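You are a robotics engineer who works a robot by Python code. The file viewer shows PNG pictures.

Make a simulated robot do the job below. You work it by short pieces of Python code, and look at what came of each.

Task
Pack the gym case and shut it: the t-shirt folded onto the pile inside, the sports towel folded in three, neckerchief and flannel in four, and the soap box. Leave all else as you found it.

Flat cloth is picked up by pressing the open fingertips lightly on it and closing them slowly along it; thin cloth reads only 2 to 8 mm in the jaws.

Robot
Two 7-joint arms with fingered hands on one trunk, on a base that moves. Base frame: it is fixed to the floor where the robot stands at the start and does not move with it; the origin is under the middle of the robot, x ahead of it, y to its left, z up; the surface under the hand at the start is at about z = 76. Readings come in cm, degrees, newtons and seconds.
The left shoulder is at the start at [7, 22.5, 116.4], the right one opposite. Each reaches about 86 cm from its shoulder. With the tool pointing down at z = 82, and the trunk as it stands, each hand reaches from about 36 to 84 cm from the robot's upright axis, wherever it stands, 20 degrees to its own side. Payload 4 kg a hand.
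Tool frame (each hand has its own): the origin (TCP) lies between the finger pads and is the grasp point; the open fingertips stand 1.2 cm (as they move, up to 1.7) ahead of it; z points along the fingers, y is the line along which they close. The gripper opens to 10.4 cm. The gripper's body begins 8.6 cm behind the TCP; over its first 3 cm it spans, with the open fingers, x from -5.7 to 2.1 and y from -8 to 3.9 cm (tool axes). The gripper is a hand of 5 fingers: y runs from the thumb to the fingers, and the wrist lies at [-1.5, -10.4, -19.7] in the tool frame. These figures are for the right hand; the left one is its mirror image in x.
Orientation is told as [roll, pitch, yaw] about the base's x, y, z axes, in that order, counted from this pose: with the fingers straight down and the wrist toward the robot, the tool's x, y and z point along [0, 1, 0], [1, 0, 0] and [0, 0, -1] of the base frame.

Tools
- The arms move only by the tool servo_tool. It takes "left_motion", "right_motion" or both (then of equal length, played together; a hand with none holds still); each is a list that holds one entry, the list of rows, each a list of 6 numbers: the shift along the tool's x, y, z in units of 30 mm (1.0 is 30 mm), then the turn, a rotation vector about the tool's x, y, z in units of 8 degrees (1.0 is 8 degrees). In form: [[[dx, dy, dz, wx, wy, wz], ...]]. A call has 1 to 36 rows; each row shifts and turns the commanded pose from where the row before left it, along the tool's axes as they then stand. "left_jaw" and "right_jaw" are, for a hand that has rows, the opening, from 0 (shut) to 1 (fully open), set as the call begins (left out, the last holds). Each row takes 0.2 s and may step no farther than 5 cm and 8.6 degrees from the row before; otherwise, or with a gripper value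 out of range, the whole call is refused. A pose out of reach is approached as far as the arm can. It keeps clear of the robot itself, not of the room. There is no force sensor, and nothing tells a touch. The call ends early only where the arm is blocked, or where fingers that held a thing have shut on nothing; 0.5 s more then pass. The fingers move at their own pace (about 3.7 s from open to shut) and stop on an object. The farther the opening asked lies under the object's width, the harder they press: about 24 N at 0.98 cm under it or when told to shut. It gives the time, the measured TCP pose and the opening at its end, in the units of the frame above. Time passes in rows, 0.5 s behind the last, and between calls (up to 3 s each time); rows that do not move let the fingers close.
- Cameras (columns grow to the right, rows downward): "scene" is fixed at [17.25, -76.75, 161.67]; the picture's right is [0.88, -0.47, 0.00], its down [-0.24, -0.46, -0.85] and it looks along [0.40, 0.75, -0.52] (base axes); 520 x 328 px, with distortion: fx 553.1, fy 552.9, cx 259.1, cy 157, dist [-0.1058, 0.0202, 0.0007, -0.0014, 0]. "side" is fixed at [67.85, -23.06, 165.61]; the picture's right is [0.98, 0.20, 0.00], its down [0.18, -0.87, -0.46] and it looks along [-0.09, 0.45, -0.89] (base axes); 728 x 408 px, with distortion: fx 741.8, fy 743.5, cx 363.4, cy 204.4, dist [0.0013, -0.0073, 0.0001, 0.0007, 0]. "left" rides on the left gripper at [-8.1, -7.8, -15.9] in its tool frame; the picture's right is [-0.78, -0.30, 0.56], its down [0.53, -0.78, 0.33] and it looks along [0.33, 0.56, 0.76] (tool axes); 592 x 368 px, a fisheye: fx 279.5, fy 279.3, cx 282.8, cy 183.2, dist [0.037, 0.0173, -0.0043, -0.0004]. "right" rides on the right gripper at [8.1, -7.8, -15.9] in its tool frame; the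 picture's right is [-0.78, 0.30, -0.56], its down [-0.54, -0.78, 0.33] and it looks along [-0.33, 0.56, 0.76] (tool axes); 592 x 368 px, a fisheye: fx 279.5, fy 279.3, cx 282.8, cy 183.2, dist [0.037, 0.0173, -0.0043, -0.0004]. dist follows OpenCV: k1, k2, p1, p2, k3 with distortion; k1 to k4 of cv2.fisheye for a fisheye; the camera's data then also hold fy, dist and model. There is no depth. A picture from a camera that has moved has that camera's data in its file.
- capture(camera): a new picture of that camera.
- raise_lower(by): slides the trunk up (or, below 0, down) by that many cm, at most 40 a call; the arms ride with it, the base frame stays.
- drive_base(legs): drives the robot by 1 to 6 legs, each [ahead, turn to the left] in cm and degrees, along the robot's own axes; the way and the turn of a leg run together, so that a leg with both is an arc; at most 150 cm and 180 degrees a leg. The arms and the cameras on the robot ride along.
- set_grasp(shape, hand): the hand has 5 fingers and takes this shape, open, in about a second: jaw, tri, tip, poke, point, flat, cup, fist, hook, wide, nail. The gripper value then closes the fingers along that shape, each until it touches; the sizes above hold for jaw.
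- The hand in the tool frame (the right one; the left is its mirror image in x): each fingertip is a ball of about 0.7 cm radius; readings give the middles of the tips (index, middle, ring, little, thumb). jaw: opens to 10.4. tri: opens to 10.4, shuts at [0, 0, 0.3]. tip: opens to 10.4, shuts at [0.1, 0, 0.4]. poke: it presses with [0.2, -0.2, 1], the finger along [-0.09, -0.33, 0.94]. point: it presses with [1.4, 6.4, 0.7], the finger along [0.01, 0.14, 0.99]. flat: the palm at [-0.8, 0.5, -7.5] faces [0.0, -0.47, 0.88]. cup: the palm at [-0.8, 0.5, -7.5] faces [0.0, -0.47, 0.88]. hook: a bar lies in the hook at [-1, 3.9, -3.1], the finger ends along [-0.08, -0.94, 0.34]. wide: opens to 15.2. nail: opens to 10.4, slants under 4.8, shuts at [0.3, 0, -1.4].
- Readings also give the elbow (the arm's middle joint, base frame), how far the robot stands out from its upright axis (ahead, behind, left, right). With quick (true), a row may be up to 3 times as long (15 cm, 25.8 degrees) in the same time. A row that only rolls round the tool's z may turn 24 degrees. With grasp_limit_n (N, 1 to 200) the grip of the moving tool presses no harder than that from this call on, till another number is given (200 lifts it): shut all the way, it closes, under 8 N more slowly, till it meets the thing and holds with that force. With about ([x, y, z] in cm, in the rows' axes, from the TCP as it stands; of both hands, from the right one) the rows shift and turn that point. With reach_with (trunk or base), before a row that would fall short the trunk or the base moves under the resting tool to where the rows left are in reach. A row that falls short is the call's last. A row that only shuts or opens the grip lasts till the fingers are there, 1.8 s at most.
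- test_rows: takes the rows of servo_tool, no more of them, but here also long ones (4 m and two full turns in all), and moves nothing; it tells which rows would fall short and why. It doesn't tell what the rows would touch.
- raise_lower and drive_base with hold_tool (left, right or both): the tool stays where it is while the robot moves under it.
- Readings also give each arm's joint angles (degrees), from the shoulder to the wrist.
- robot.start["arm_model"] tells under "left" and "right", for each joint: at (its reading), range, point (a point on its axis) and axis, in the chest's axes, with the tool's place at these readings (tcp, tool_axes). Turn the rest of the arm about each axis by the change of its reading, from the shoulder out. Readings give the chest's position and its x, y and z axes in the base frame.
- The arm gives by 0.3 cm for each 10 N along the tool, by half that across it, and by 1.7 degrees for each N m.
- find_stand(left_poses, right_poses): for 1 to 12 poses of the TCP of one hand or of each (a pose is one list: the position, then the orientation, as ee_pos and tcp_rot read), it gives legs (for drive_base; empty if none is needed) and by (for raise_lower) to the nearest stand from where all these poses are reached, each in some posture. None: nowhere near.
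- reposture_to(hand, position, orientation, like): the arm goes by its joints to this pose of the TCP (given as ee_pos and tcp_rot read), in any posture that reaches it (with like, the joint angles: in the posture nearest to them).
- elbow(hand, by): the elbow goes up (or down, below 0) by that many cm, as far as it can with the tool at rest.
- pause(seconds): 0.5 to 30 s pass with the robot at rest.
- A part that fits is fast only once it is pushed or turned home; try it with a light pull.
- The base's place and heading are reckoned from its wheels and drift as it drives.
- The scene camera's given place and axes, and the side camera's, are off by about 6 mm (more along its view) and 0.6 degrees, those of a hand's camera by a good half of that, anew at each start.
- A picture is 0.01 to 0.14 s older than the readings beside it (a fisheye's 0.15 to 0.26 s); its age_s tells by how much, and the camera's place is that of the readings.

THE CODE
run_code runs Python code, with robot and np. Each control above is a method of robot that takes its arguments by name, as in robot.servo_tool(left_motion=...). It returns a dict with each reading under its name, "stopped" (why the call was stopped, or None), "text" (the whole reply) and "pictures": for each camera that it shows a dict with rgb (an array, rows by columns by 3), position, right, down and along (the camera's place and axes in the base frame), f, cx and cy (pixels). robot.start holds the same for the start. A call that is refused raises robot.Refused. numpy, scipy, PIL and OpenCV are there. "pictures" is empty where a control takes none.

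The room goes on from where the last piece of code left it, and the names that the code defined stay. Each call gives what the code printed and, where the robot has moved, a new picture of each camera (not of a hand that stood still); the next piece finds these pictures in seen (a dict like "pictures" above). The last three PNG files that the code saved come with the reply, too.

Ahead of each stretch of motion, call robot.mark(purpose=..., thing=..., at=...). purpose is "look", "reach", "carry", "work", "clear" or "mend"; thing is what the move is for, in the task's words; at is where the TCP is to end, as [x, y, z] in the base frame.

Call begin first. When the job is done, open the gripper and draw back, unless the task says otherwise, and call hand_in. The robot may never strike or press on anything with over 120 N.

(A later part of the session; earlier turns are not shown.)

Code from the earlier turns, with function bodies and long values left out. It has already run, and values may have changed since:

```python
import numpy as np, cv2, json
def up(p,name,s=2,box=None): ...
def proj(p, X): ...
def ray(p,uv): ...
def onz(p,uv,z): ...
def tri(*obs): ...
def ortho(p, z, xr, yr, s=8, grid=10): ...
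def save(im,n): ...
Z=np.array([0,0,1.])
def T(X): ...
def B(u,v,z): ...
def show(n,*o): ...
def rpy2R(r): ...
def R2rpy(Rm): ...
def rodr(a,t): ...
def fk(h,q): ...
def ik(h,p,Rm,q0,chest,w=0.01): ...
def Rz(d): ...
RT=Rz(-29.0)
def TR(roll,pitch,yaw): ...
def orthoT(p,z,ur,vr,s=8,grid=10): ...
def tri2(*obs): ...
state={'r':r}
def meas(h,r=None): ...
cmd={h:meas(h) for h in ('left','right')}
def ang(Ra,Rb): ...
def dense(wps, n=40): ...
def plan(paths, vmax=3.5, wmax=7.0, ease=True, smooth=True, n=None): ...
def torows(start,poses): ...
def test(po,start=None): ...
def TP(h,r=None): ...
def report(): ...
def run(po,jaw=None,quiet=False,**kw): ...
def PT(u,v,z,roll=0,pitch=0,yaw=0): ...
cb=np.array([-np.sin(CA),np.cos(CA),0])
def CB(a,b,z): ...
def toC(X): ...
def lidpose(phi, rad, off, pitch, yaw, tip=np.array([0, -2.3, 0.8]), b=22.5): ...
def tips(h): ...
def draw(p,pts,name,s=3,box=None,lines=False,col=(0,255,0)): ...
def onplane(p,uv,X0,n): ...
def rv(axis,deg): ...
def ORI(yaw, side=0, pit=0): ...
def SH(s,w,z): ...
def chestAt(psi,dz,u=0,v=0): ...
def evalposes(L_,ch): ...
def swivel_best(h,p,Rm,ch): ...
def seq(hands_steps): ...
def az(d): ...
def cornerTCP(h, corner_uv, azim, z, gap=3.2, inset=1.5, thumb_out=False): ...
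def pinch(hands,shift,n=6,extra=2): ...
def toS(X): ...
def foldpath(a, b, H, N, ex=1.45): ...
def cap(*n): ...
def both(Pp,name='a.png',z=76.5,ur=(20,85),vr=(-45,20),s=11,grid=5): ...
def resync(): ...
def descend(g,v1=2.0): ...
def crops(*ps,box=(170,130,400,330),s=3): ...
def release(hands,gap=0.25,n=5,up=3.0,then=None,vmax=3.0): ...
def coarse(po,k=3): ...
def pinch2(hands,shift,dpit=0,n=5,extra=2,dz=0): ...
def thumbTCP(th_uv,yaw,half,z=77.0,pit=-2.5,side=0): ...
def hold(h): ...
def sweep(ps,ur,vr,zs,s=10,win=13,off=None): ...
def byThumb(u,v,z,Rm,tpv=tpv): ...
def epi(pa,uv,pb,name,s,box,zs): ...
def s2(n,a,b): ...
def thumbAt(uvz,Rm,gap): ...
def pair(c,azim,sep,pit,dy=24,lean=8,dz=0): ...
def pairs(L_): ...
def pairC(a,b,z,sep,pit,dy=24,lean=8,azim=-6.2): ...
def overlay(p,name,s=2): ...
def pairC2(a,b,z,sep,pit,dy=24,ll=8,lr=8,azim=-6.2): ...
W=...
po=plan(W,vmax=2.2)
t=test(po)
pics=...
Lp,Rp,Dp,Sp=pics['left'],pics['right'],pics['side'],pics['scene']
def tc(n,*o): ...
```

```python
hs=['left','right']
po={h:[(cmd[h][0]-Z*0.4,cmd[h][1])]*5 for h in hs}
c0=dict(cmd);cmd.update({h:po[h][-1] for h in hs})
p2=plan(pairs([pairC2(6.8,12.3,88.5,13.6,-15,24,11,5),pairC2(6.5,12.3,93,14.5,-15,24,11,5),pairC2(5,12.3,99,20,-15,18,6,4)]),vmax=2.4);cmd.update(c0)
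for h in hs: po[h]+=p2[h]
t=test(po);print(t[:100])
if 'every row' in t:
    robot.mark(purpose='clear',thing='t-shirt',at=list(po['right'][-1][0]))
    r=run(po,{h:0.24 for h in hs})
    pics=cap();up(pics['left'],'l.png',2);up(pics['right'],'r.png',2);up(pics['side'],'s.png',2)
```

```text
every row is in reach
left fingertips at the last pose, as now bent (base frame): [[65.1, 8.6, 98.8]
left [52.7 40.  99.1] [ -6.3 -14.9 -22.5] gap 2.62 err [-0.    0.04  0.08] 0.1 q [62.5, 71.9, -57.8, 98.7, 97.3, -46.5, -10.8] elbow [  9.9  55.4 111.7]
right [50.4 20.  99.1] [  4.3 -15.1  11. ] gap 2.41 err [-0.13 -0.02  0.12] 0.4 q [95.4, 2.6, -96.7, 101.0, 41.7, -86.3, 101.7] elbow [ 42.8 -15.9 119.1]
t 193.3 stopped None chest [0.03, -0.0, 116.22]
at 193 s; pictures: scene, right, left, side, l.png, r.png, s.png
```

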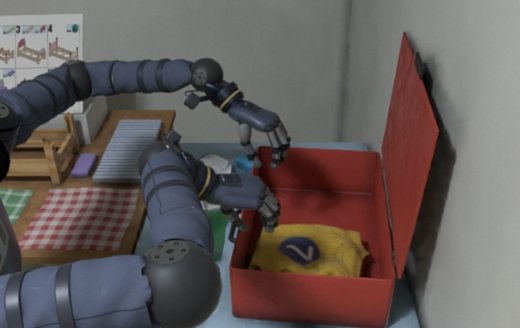

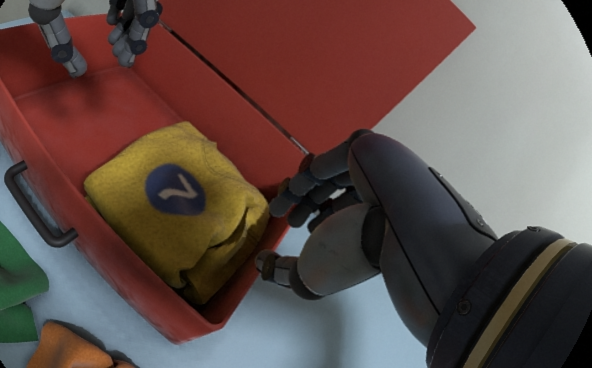

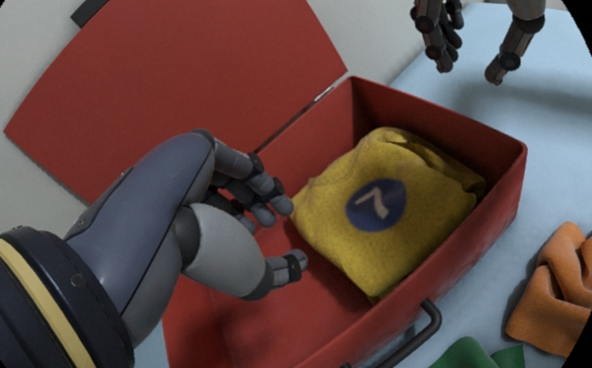

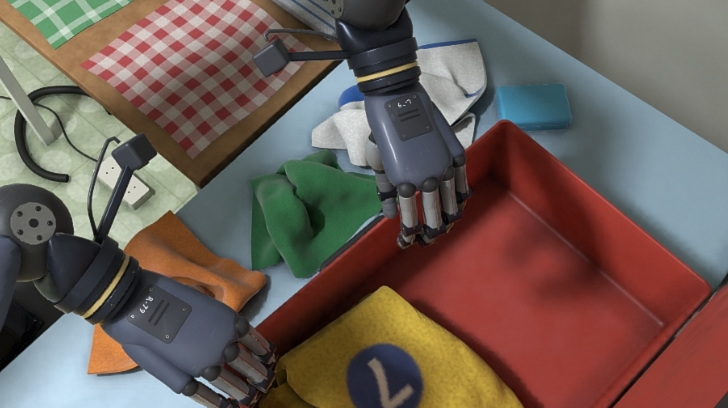

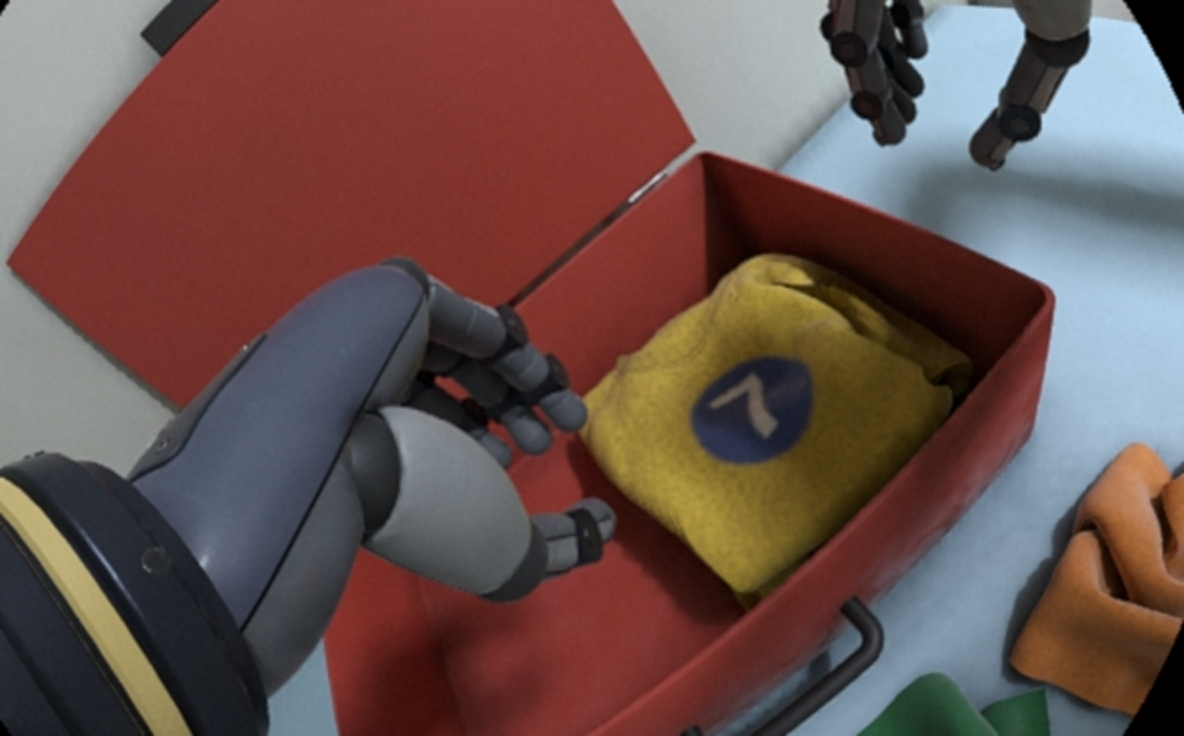

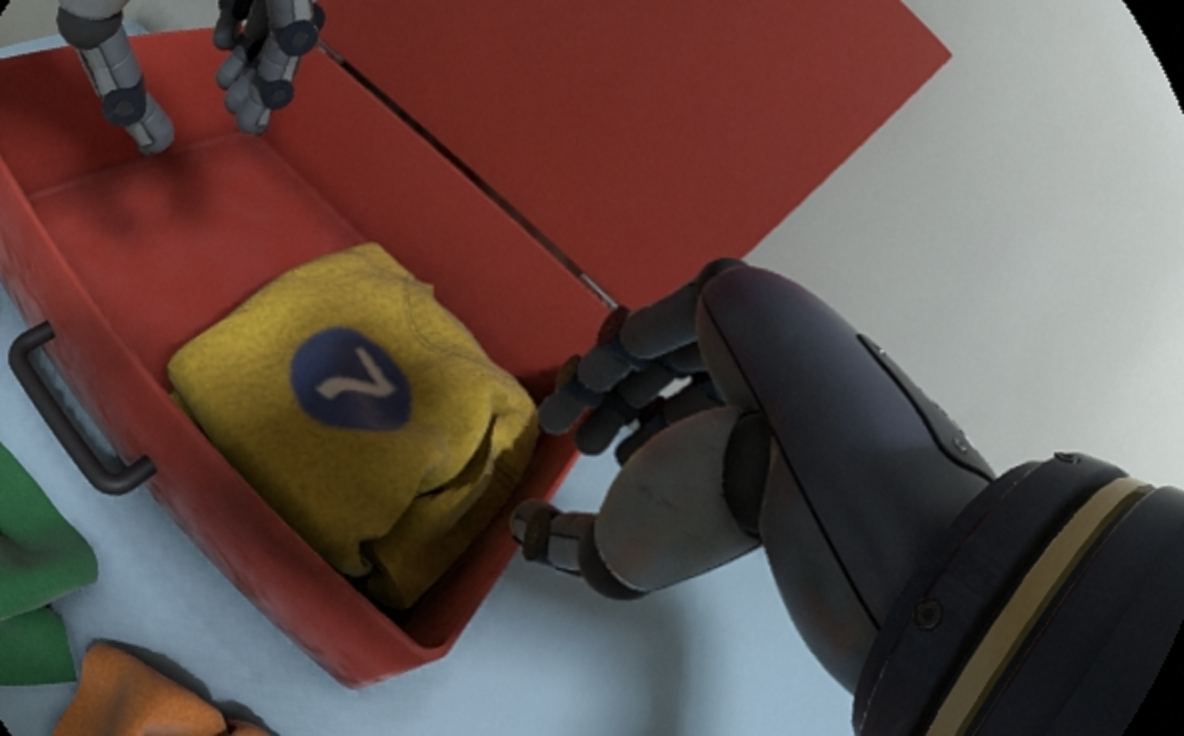

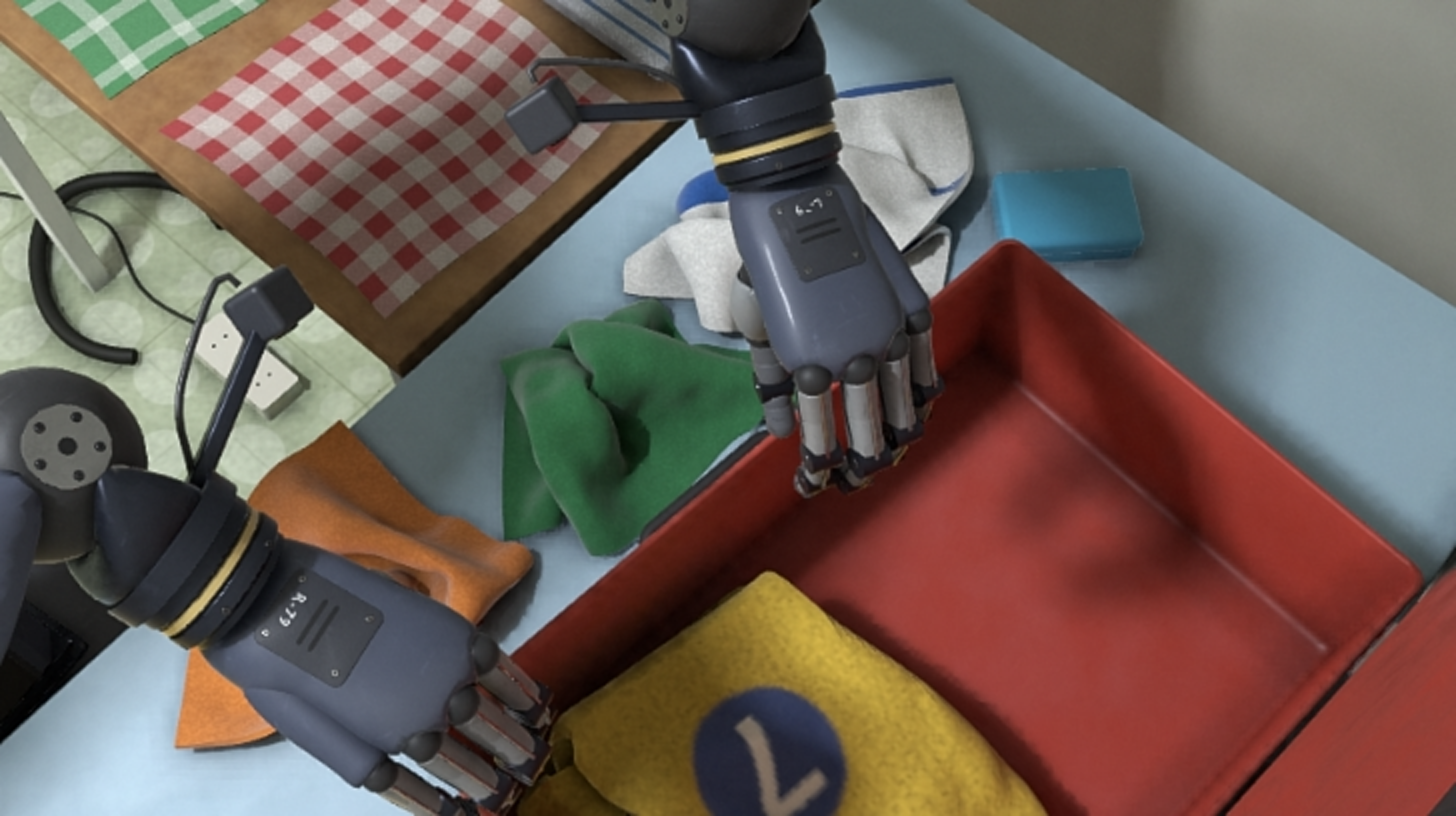

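```python
Lp,Rp,Dp,Sp=pics['left'],pics['right'],pics['side'],pics['scene']
tc('7 foot',(Lp,(770,430)),(Rp,(322,388)),(Dp,(746,722)))
tc('7 corner',(Lp,(752,378)),(Rp,(388,390)))
tc('7 bar',(Lp,(712,403)),(Rp,(360,350)))
tc('front-left',(Lp,(748,592)),(Rp,(170,365)),(Dp,(768,573)))
tc('notch',(Lp,(938,380)),(Rp,(362,548)))
tc('front-right',(Lp,(968,362)),(Rp,(400,607)))
tc('collar tip',(Lp,(620,357)),(Rp,(432,286)))
tc('fold R',(Lp,(785,283)),(Rp,(497,418)))
```

```text
7 foot case [ 9.8 13.7 85. ] table [56.6 30.9 85. ] [0.22, 0.01, 0.23]
7 corner case [15.3 11.5 82.6] table [61.8 28.1 82.6] [0.19, 0.19]
7 bar case [15.6 14.8 83.3] table [62.4 31.4 83.3] [0.16, 0.16]
front-left case [ 3.9 20.9 83.6] table [51.5 38.6 83.6] [0.2, 0.23, 0.08]
notch case [ 4.1  5.6 85.5] table [50.  23.4 85.5] [0.1, 0.1]
front-right case [ 4.6  1.7 82.2] table [50.1 19.5 82.2] [0.32, 0.32]
collar tip case [28.9 16.9 80.3] table [75.8 31.9 80.3] [0.06, 0.06]
fold R case [18.6  4.7 84.3] table [64.3 21.  84.3] [0.01, 0.01]
at 193 s; pictures: none, as the robot has not moved
```

```python
S0=robot.start['pictures'];print(S0.keys())
up(S0['side'],'a.png',6,(295,25,505,205))
up(S0['scene'],'b.png',8,(150,140,280,240))
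save(orthoT(S0['side'],77,(15,60),(0,90),15,5),'c.png')
```

```text
dict_keys(['scene', 'right', 'left', 'side'])
at 193 s; pictures: a.png, b.png, c.png
```

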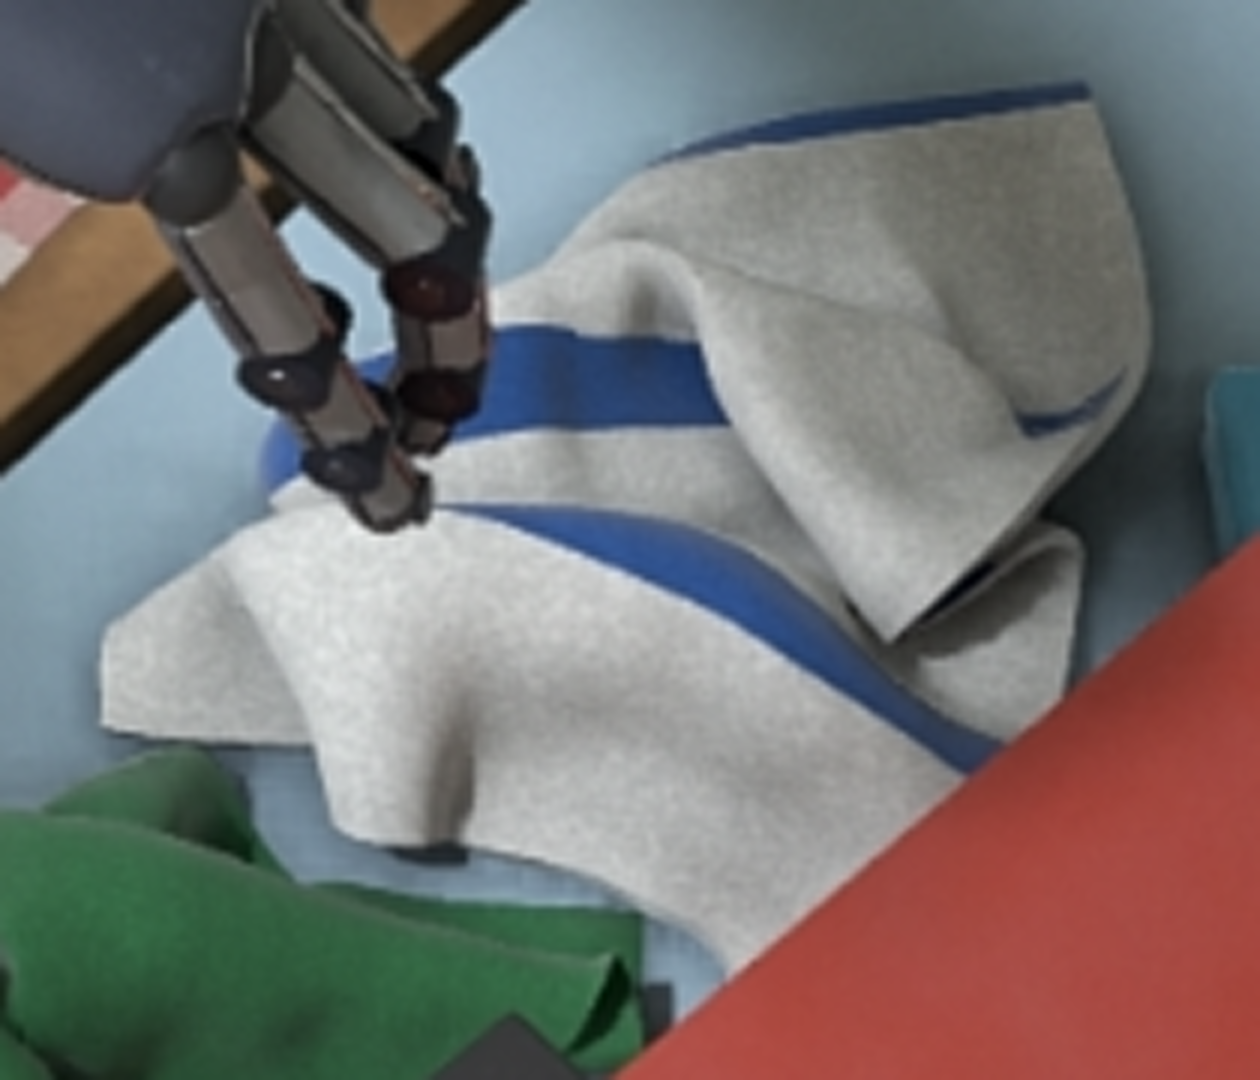

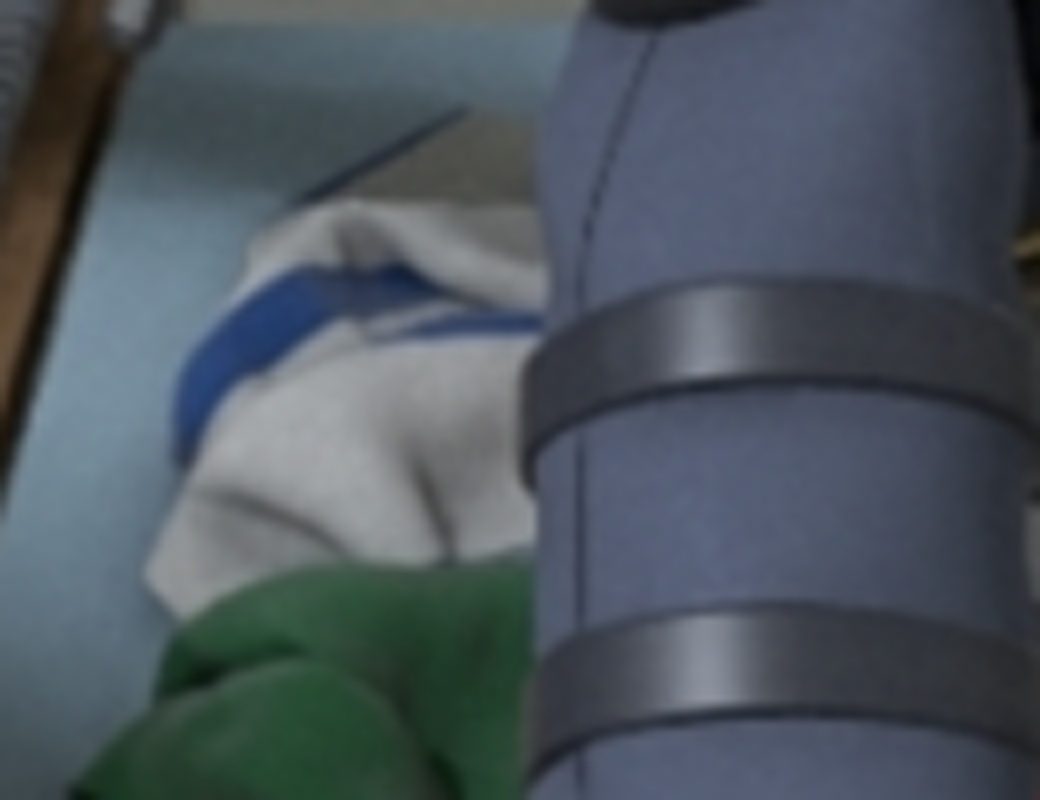

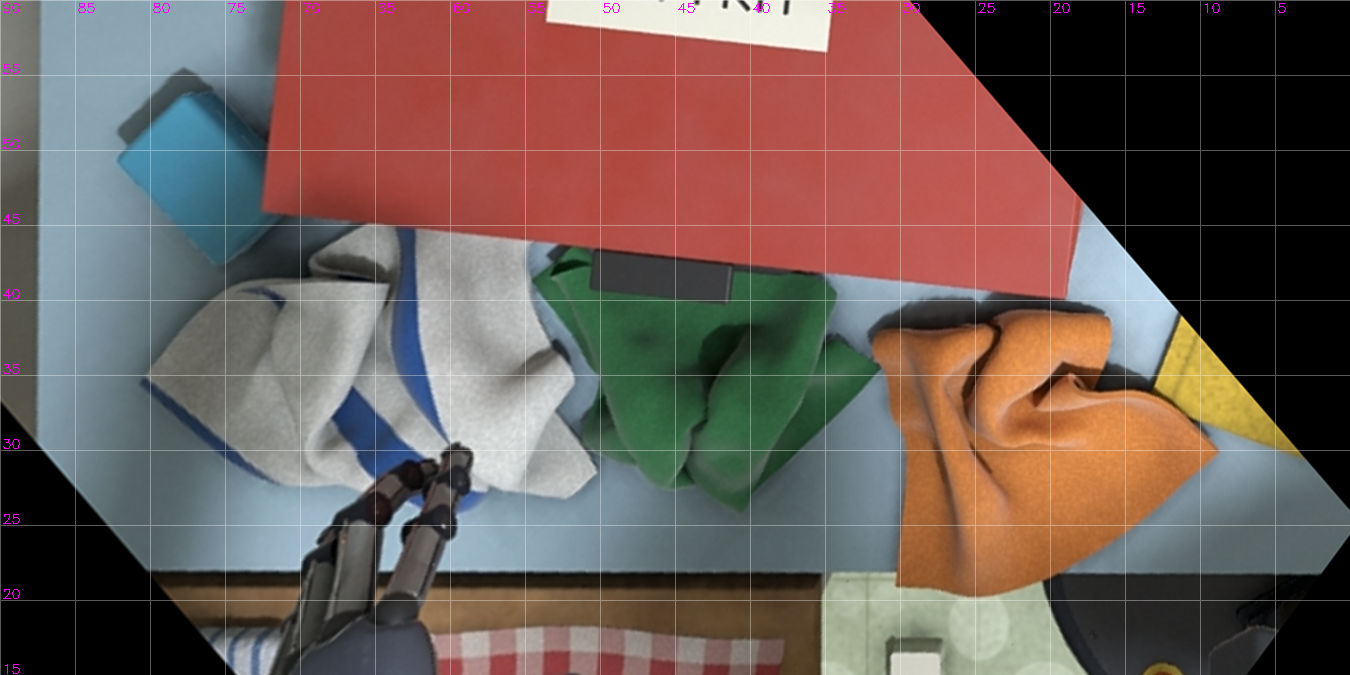

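```python
up(S0['left'],'a.png',2)
cands=[]
for k,v in list(globals().items()):
    if isinstance(v,dict):
        for kk,vv in ([(None,v)]+list(v.items())):
            if isinstance(vv,dict) and 'rgb' in vv and 'position' in vv and vv['rgb'].shape[1]==592:
                w=np.array(proj(vv,B(44,56,77))).ravel();d=B(44,56,77)-np.array(vv['position'])
                if 0<w[0]<592 and 0<w[1]<368 and d@np.array(vv['along'])>0: cands.append((k,kk,T(vv['position']).tolist(),w.round().tolist()))
for c in cands: print(c)
up(Sp,'b.png',8,(150,140,280,240))
```

```text
('P', 'left', [34.3, 32.2, 120.2], [314.0, 225.0])
('P6', 'right', [27.2, 1.7, 109.0], [245.0, 4.0])
('R6', None, [27.2, 1.7, 109.0], [245.0, 4.0])
('P7', 'left', [70.0, -4.6, 103.2], [110.0, 258.0])
('P8', 'right', [33.6, -28.6, 91.6], [351.0, 63.0])
('P9', 'right', [33.6, -32.7, 108.1], [338.0, 14.0])
('Rb', None, [38.6, -25.8, 111.1], [51.0, 15.0])
('b2', 'right', [44.2, -34.0, 83.6], [104.0, 150.0])
('Rc', None, [44.2, -34.0, 83.6], [104.0, 150.0])
('S0', 'left', [34.3, 32.2, 120.2], [314.0, 225.0])
at 193 s; pictures: a.png, b.png
```

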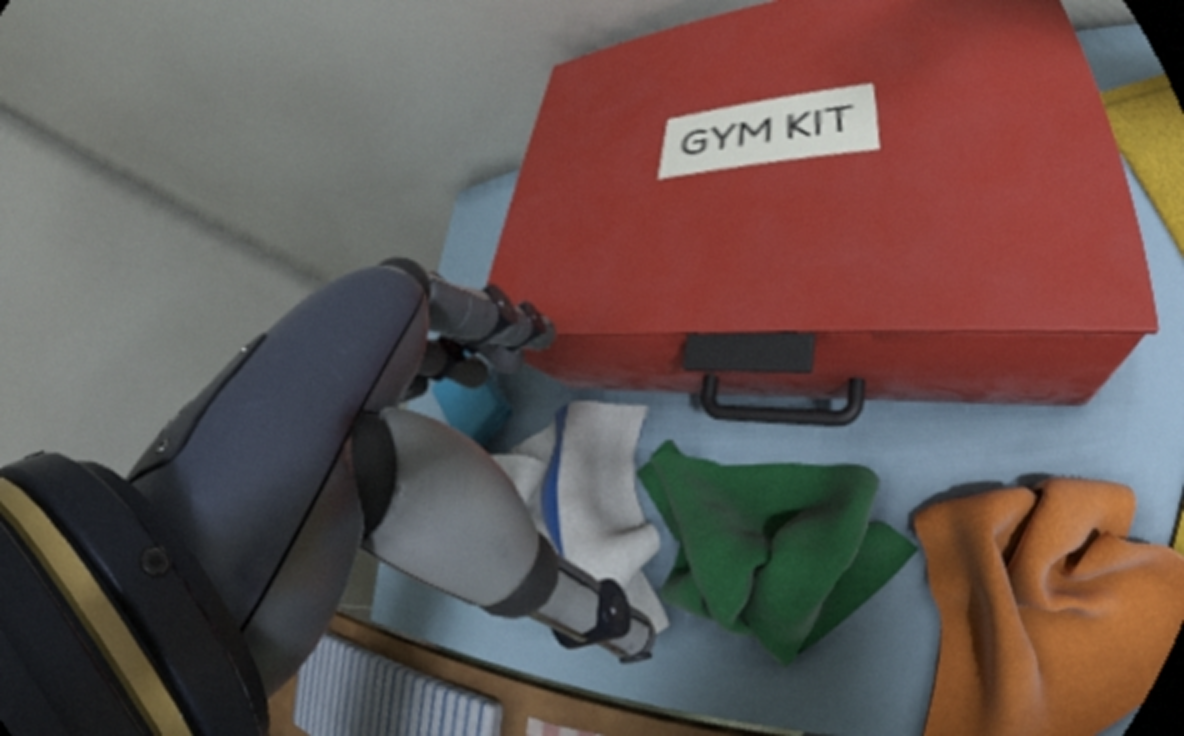

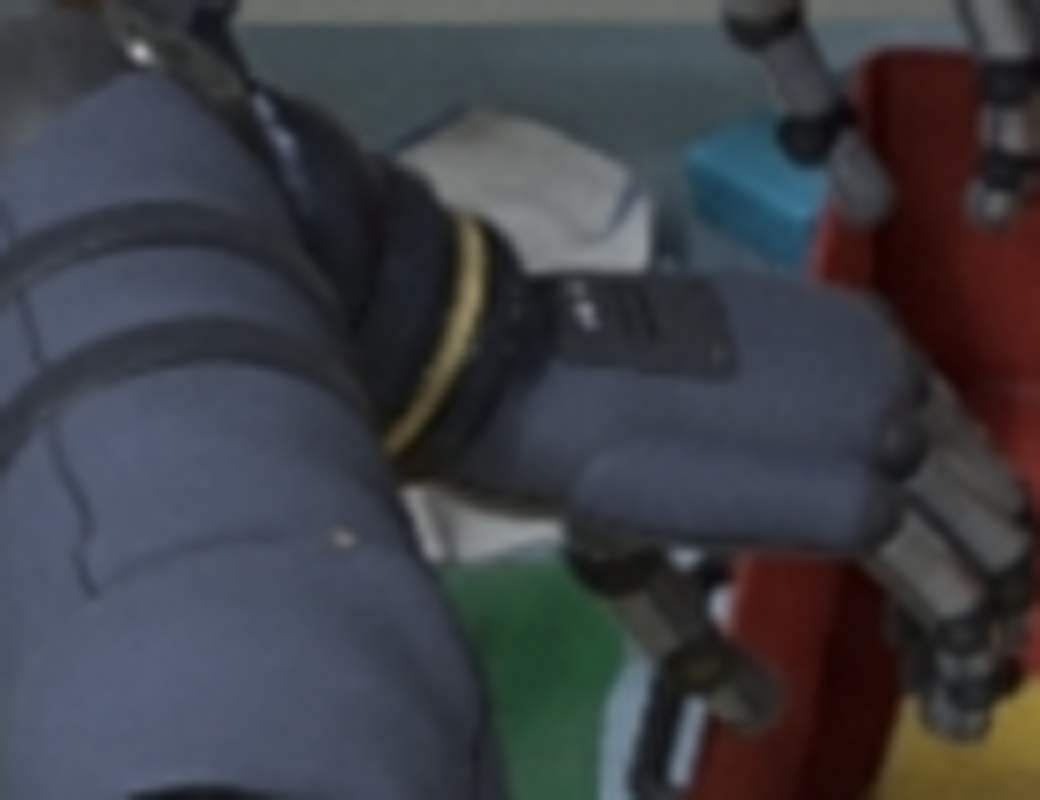

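```python
L0,D0=S0['left'],S0['side']
save(np.vstack([orthoT(L0,76.5,(18,55),(5,85),16,5),orthoT(D0,76.5,(18,55),(5,85),16,5)]),'c.png')
for z in (76.3,77.5): print('D',T(onz(L0,np.array((647,405))/2,z)),'stripe end',T(onz(L0,np.array((568,402))/2,z)))
tc('C',(L0,(667,628)),(Dp,(626,292)))
tc('bump',(L0,(660,540)),(Dp,(705,328)))
tc('green right corner',(L0,(917,548)),(Dp,(505,540)))
tc('green near',(L0,(786,662)),(Dp,(502,360)))
tc('green far right',(L0,(877,475)),(Dp,(597,553)))
tc('orange left',(L0,(915,518)),(Dp,(530,555)))
```

```text
D [48.3 54.8 76.3] stripe end [49.2 63.7 76.3]
D [48.  54.2 77.5] stripe end [48.8 62.8 77.5]
C case [-19.5  29.9  78. ] table [29.2 50.1 78. ] [0.2, 0.2]
bump case [-12.6  31.1  80. ] table [36.1 50.5 80. ] [0.16, 0.16]
green right corner case [-10.8  12.1  77.5] table [35.9 31.5 77.5] [0.32, 0.32]
green near case [-19.5  19.5  80.8] table [28.  39.8 80.8] [0.32, 0.32]
green far right case [-5.9 15.6 78.2] table [41.2 34.5 78.2] [0.21, 0.21]
orange left case [-8.7 12.6 78. ] table [38.  31.7 78. ] [0.29, 0.29]
at 193 s; pictures: c.png
```

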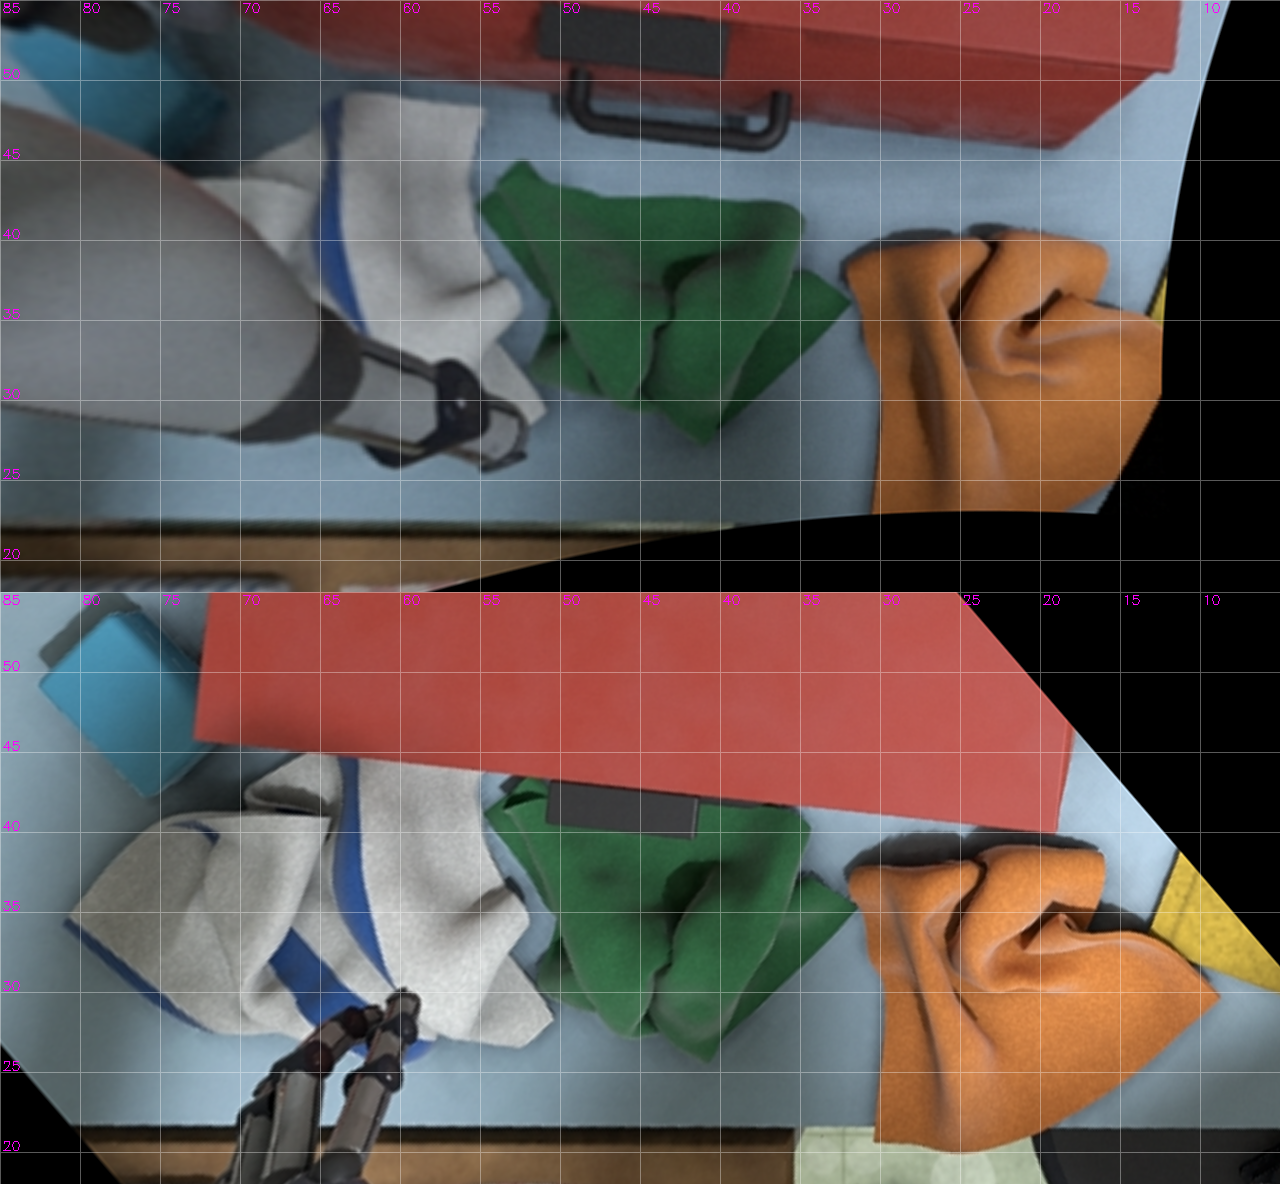

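```python
for psi in (35,45,55):
    print(psi)
    evalposes([('C','left',B(30,53,77.5),ORI(60,0,0)),('C true','left',B(30,52,78),ORI(65,0,-35)),('pull','left',B(15,55,89),ORI(65,0,-15)),('D90','right',B(41,58,77.2),ORI(90,0,0)),('D110','right',B(40,58,77.2),ORI(110,0,0)),('Dup','right',B(41,50,115),ORI(95,0,-20)),('Cup','left',B(18,58,115),ORI(55,0,-20))],chestAt(psi,0))
tc('bed post',(Sp,(95,290)),(Lp,(0,0))) if False else None
up(S0['scene'],'b.png',2)
```

```text
35
  C         left   e=0.0 mg=38 q=[50, 50, -72, 104, 25, -77, 84] elbow=[ -6.3  52.2 102.1] wrist=[23.5 44.7 97.2]
  C true    left   e=0.0 mg=37 q=[3, 20, -29, 107, -47, -68, 72] elbow=[-10.6  32.8  85.2] wrist=[20.2 34.6 88.2]
  pull      left   e=0.0 mg=6 q=[52, 82, -77, 138, 15, -81, 99] elbow=[-21.2  52.2 112.6] wrist=[  7.2  41.9 105.4]
  D90       right  e=4.6 mg=3 q=[68, -20, -90, 24, 82, -31, -12] elbow=[ 34.2  12.5 105.2] wrist=[40.7 41.6 96.5]
  D110      right  e=5.7 mg=3 q=[69, -20, -90, 22, 102, -35, -46] elbow=[ 34.3  12.6 105.5] wrist=[42.  41.4 96.8]
  Dup       right  e=0.0 mg=25 q=[91, 2, -65, 66, 78, -57, 2] elbow=[ 45.3   5.  117.9] wrist=[ 43.9  33.6 130. ]
  Cup       left   e=0.0 mg=13 q=[82, 80, -51, 131, 57, -91, 62] elbow=[-19.7  53.  116.7] wrist=[  7.3  45.3 130. ]
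45
  C         left   e=0.0 mg=39 q=[54, 35, -75, 95, 25, -76, 78] elbow=[ -7.   49.5 100.4] wrist=[23.5 44.7 97.2]
  C true    left   e=0.0 mg=26 q=[50, 32, -92, 100, -20, -89, 106] elbow=[-6.3 47.7 97.6] wrist=[20.3 34.6 88.2]
  pull      left   e=0.0 mg=12 q=[52, 65, -72, 132, 16, -84, 88] elbow=[-22.6  50.4 107.3] wrist=[  7.2  41.9 105.4]
  D90       right  e=1.0 mg=3 q=[70, -20, -78, 8, 84, -37, -25] elbow=[ 31.8  18.5 106.3] wrist=[41.9 46.4 96.9]
  D110      right  e=2.3 mg=4 q=[70, -19, -78, 7, 100, -43, -54] elbow=[ 32.5  18.3 106.4] wrist=[43.4 45.8 97. ]
  Dup       right  e=0.0 mg=28 q=[75, 5, -37, 79, 54, -77, 1] elbow=[ 45.   10.5 109.3] wrist=[ 43.9  33.6 130. ]
  Cup       left   e=0.0 mg=19 q=[83, 62, -53, 125, 51, -93, 60] elbow=[-19.1  52.9 115.4] wrist=[  7.3  45.3 130. ]
55
  C         left   e=0.0 mg=42 q=[58, 21, -78, 85, 25, -73, 73] elbow=[ -7.4  46.5 100. ] wrist=[23.5 44.7 97.2]
  C true    left   e=0.0 mg=32 q=[53, 20, -94, 92, -20, -83, 103] elbow=[-7.8 44.6 97.1] wrist=[20.3 34.6 88.2]
  pull      left   e=0.0 mg=20 q=[56, 50, -73, 124, 16, -84, 81] elbow=[-23.2  48.  104.1] wrist=[  7.2  41.9 105.4]
  D90       right  e=0.0 mg=28 q=[66, 5, -74, 40, 64, -43, -1] elbow=[ 40.4  17.2 103.2] wrist=[42.5 47.5 96.9]
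  D110      right  e=0.0 mg=21 q=[65, -2, -58, 25, 75, -50, -42] elbow=[ 37.5  19.3 103.5] wrist=[45.  48.7 96.9]
  Dup       right  e=0.0 mg=34 q=[71, 19, -33, 90, 55, -81, 7] elbow=[ 47.7  12.3 107.7] wrist=[ 43.9  33.6 130. ]
  Cup       left   e=0.0 mg=25 q=[86, 47, -59, 117, 49, -90, 58] elbow=[-19.8  51.2 116. ] wrist=[  7.3  45.3 130. ]
at 193 s; pictures: b.png
```

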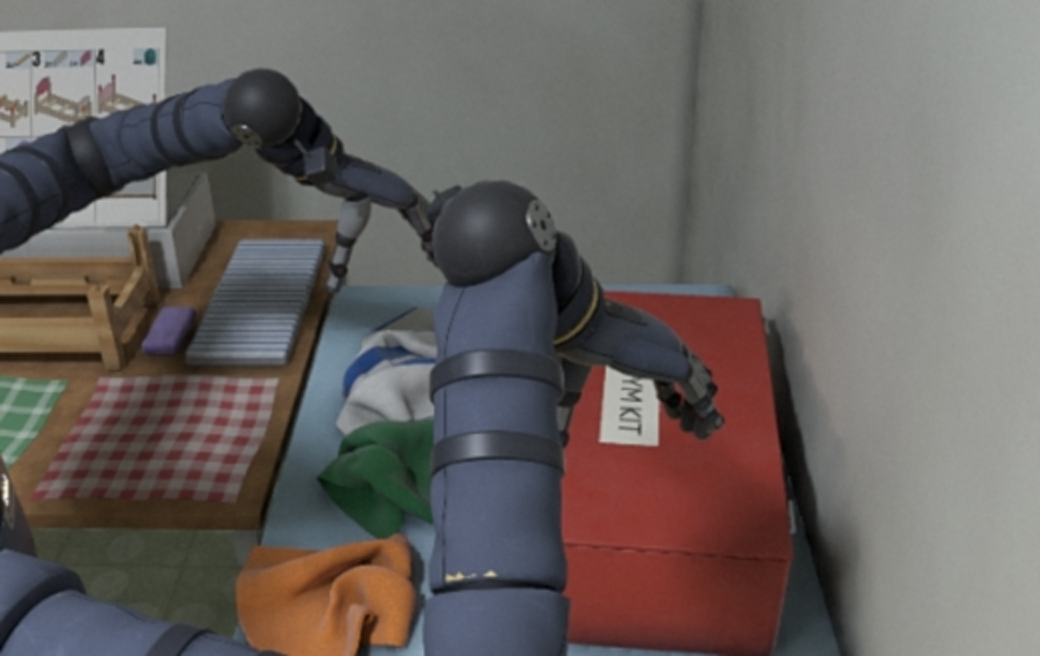

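```python
W={'left':[(B(42,47,98),ORI(15,-3,-18)),(B(29.5,51,92),ORI(52,0,-20))],'right':[(B(48,26,99.5),ORI(38,2,-15)),(B(43,33,99),ORI(62,0,-12))]}
po=plan(W,vmax=3.2,wmax=7.5);t=test(po);print(t[:300])
for psi in (9,33,57): evalposes([('l','left',*W['left'][-1]),('r','right',*W['right'][-1])],chestAt(psi,0))
```

```text
left hand would fall short: row 12 (row 12: joint 4 at its end (1 is at the shoulder); short by 1.0 cm and 2.0 degrees; the last pose is in reach with the trunk moved by 5.0 cm; with reach_with the robot looks for a place from which the rows are in reach)
left fingertips at the last pose, as now ben
  l         left   e=1.7 mg=3 q=[80, 101, -106, 141, 14, -77, 102] elbow=[ -6.1  55.  116.6] wrist=[ 19.4  40.2 106.9]
  r         right  e=0.0 mg=17 q=[81, -6, -81, 88, 48, -62, 45] elbow=[ 41.4 -10.8 111.4] wrist=[ 37.6  19.6 116.1]
  l         left   e=0.0 mg=14 q=[55, 61, -71, 130, 13, -87, 86] elbow=[ -8.9  54.2 106.8] wrist=[ 18.1  38.9 107. ]
  r         right  e=0.0 mg=34 q=[73, 23, -71, 110, 40, -76, 54] elbow=[ 49.2  -7.9 107.8] wrist=[ 37.6  19.7 116.1]
  l         left   e=0.0 mg=35 q=[64, 27, -77, 109, 14, -80, 74] elbow=[-11.3  48.3 103.5] wrist=[ 18.1  38.9 107. ]
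  r         right  e=0.0 mg=13 q=[66, 56, -63, 131, 40, -82, 64] elbow=[ 54.9  -5.2 109.2] wrist=[ 37.6  19.7 116.1]
at 193 s; pictures: scene, side
```

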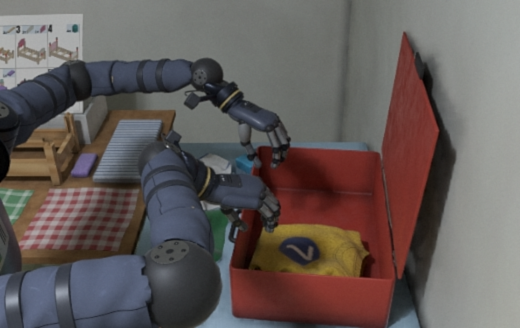

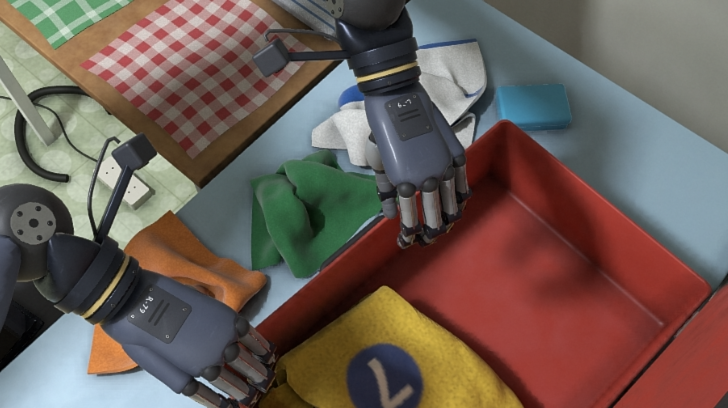

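```python
W={'left':[(B(44,46.5,98.5),ORI(8,-3,-16)),(B(35,52,96),ORI(36,0,-15))],'right':[(B(48,27,99.5),ORI(38,2,-15)),(B(44.5,35,99),ORI(62,0,-12))]}
po=plan(W,vmax=3.2,wmax=7.5);t=test(po);print(t[:100])
if 'every row' in t:
    robot.mark(purpose='reach',thing='sports towel',at=list(B(30,52,78)))
    r=run(po)
    r=robot.drive_base(legs=[[0,48]],hold_tool='both');state['r']=r;resync();report();print(r['robot x, y, heading'])
    pics=cap();up(pics['left'],'l.png',2);up(pics['right'],'r.png',2)
    both(pics,'a.png',z=77,ur=(18,55),vr=(40,85),s=15,grid=5)
```

```text
every row is in reach
left fingertips at the last pose, as now bent (base frame): [[57.9, 28.2, 96.2
left [35.  52.  96.1] [ -0.2 -15.2  35.7] gap 2.62 err [0.04 0.02 0.1 ] 0.4 q [54.8, 105.3, -69.1, 135.3, 32.2, -56.3, 83.9] elbow [ -6.4  54.4 120.8]
right [44.4 35.  99. ] [  0.2 -12.   61.7] gap 2.41 err [-0.15 -0.02  0.  ] 0.3 q [92.4, -9.0, -92.8, 80.2, 57.7, -49.9, 49.9] elbow [ 41.1  -9.4 117.5]
t 196.3 stopped None chest [0.03, 0.02, 116.25]
left [35.3 51.9 96.1] [  0.1 -15.   35.7] gap 2.62 err [0. 0. 0.] 0.0 q [70.6, 23.7, -71.8, 97.6, 33.5, -67.7, 52.7] elbow [ -8.   49.2 106.6]
right [44.5 34.8 99. ] [  0.2 -12.   61.8] gap 2.41 err [0. 0. 0.] 0.0 q [94.2, 56.6, -95.2, 126.2, 44.2, -68.5, 74.4] elbow [ 55.6  -5.  117.6]
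t 203.9 stopped None chest [0.02, 0.01, 116.34]
[0.08, -0.18, 27.1]
at 204 s; pictures: scene, right, left, side, l.png, r.png, a.png
```

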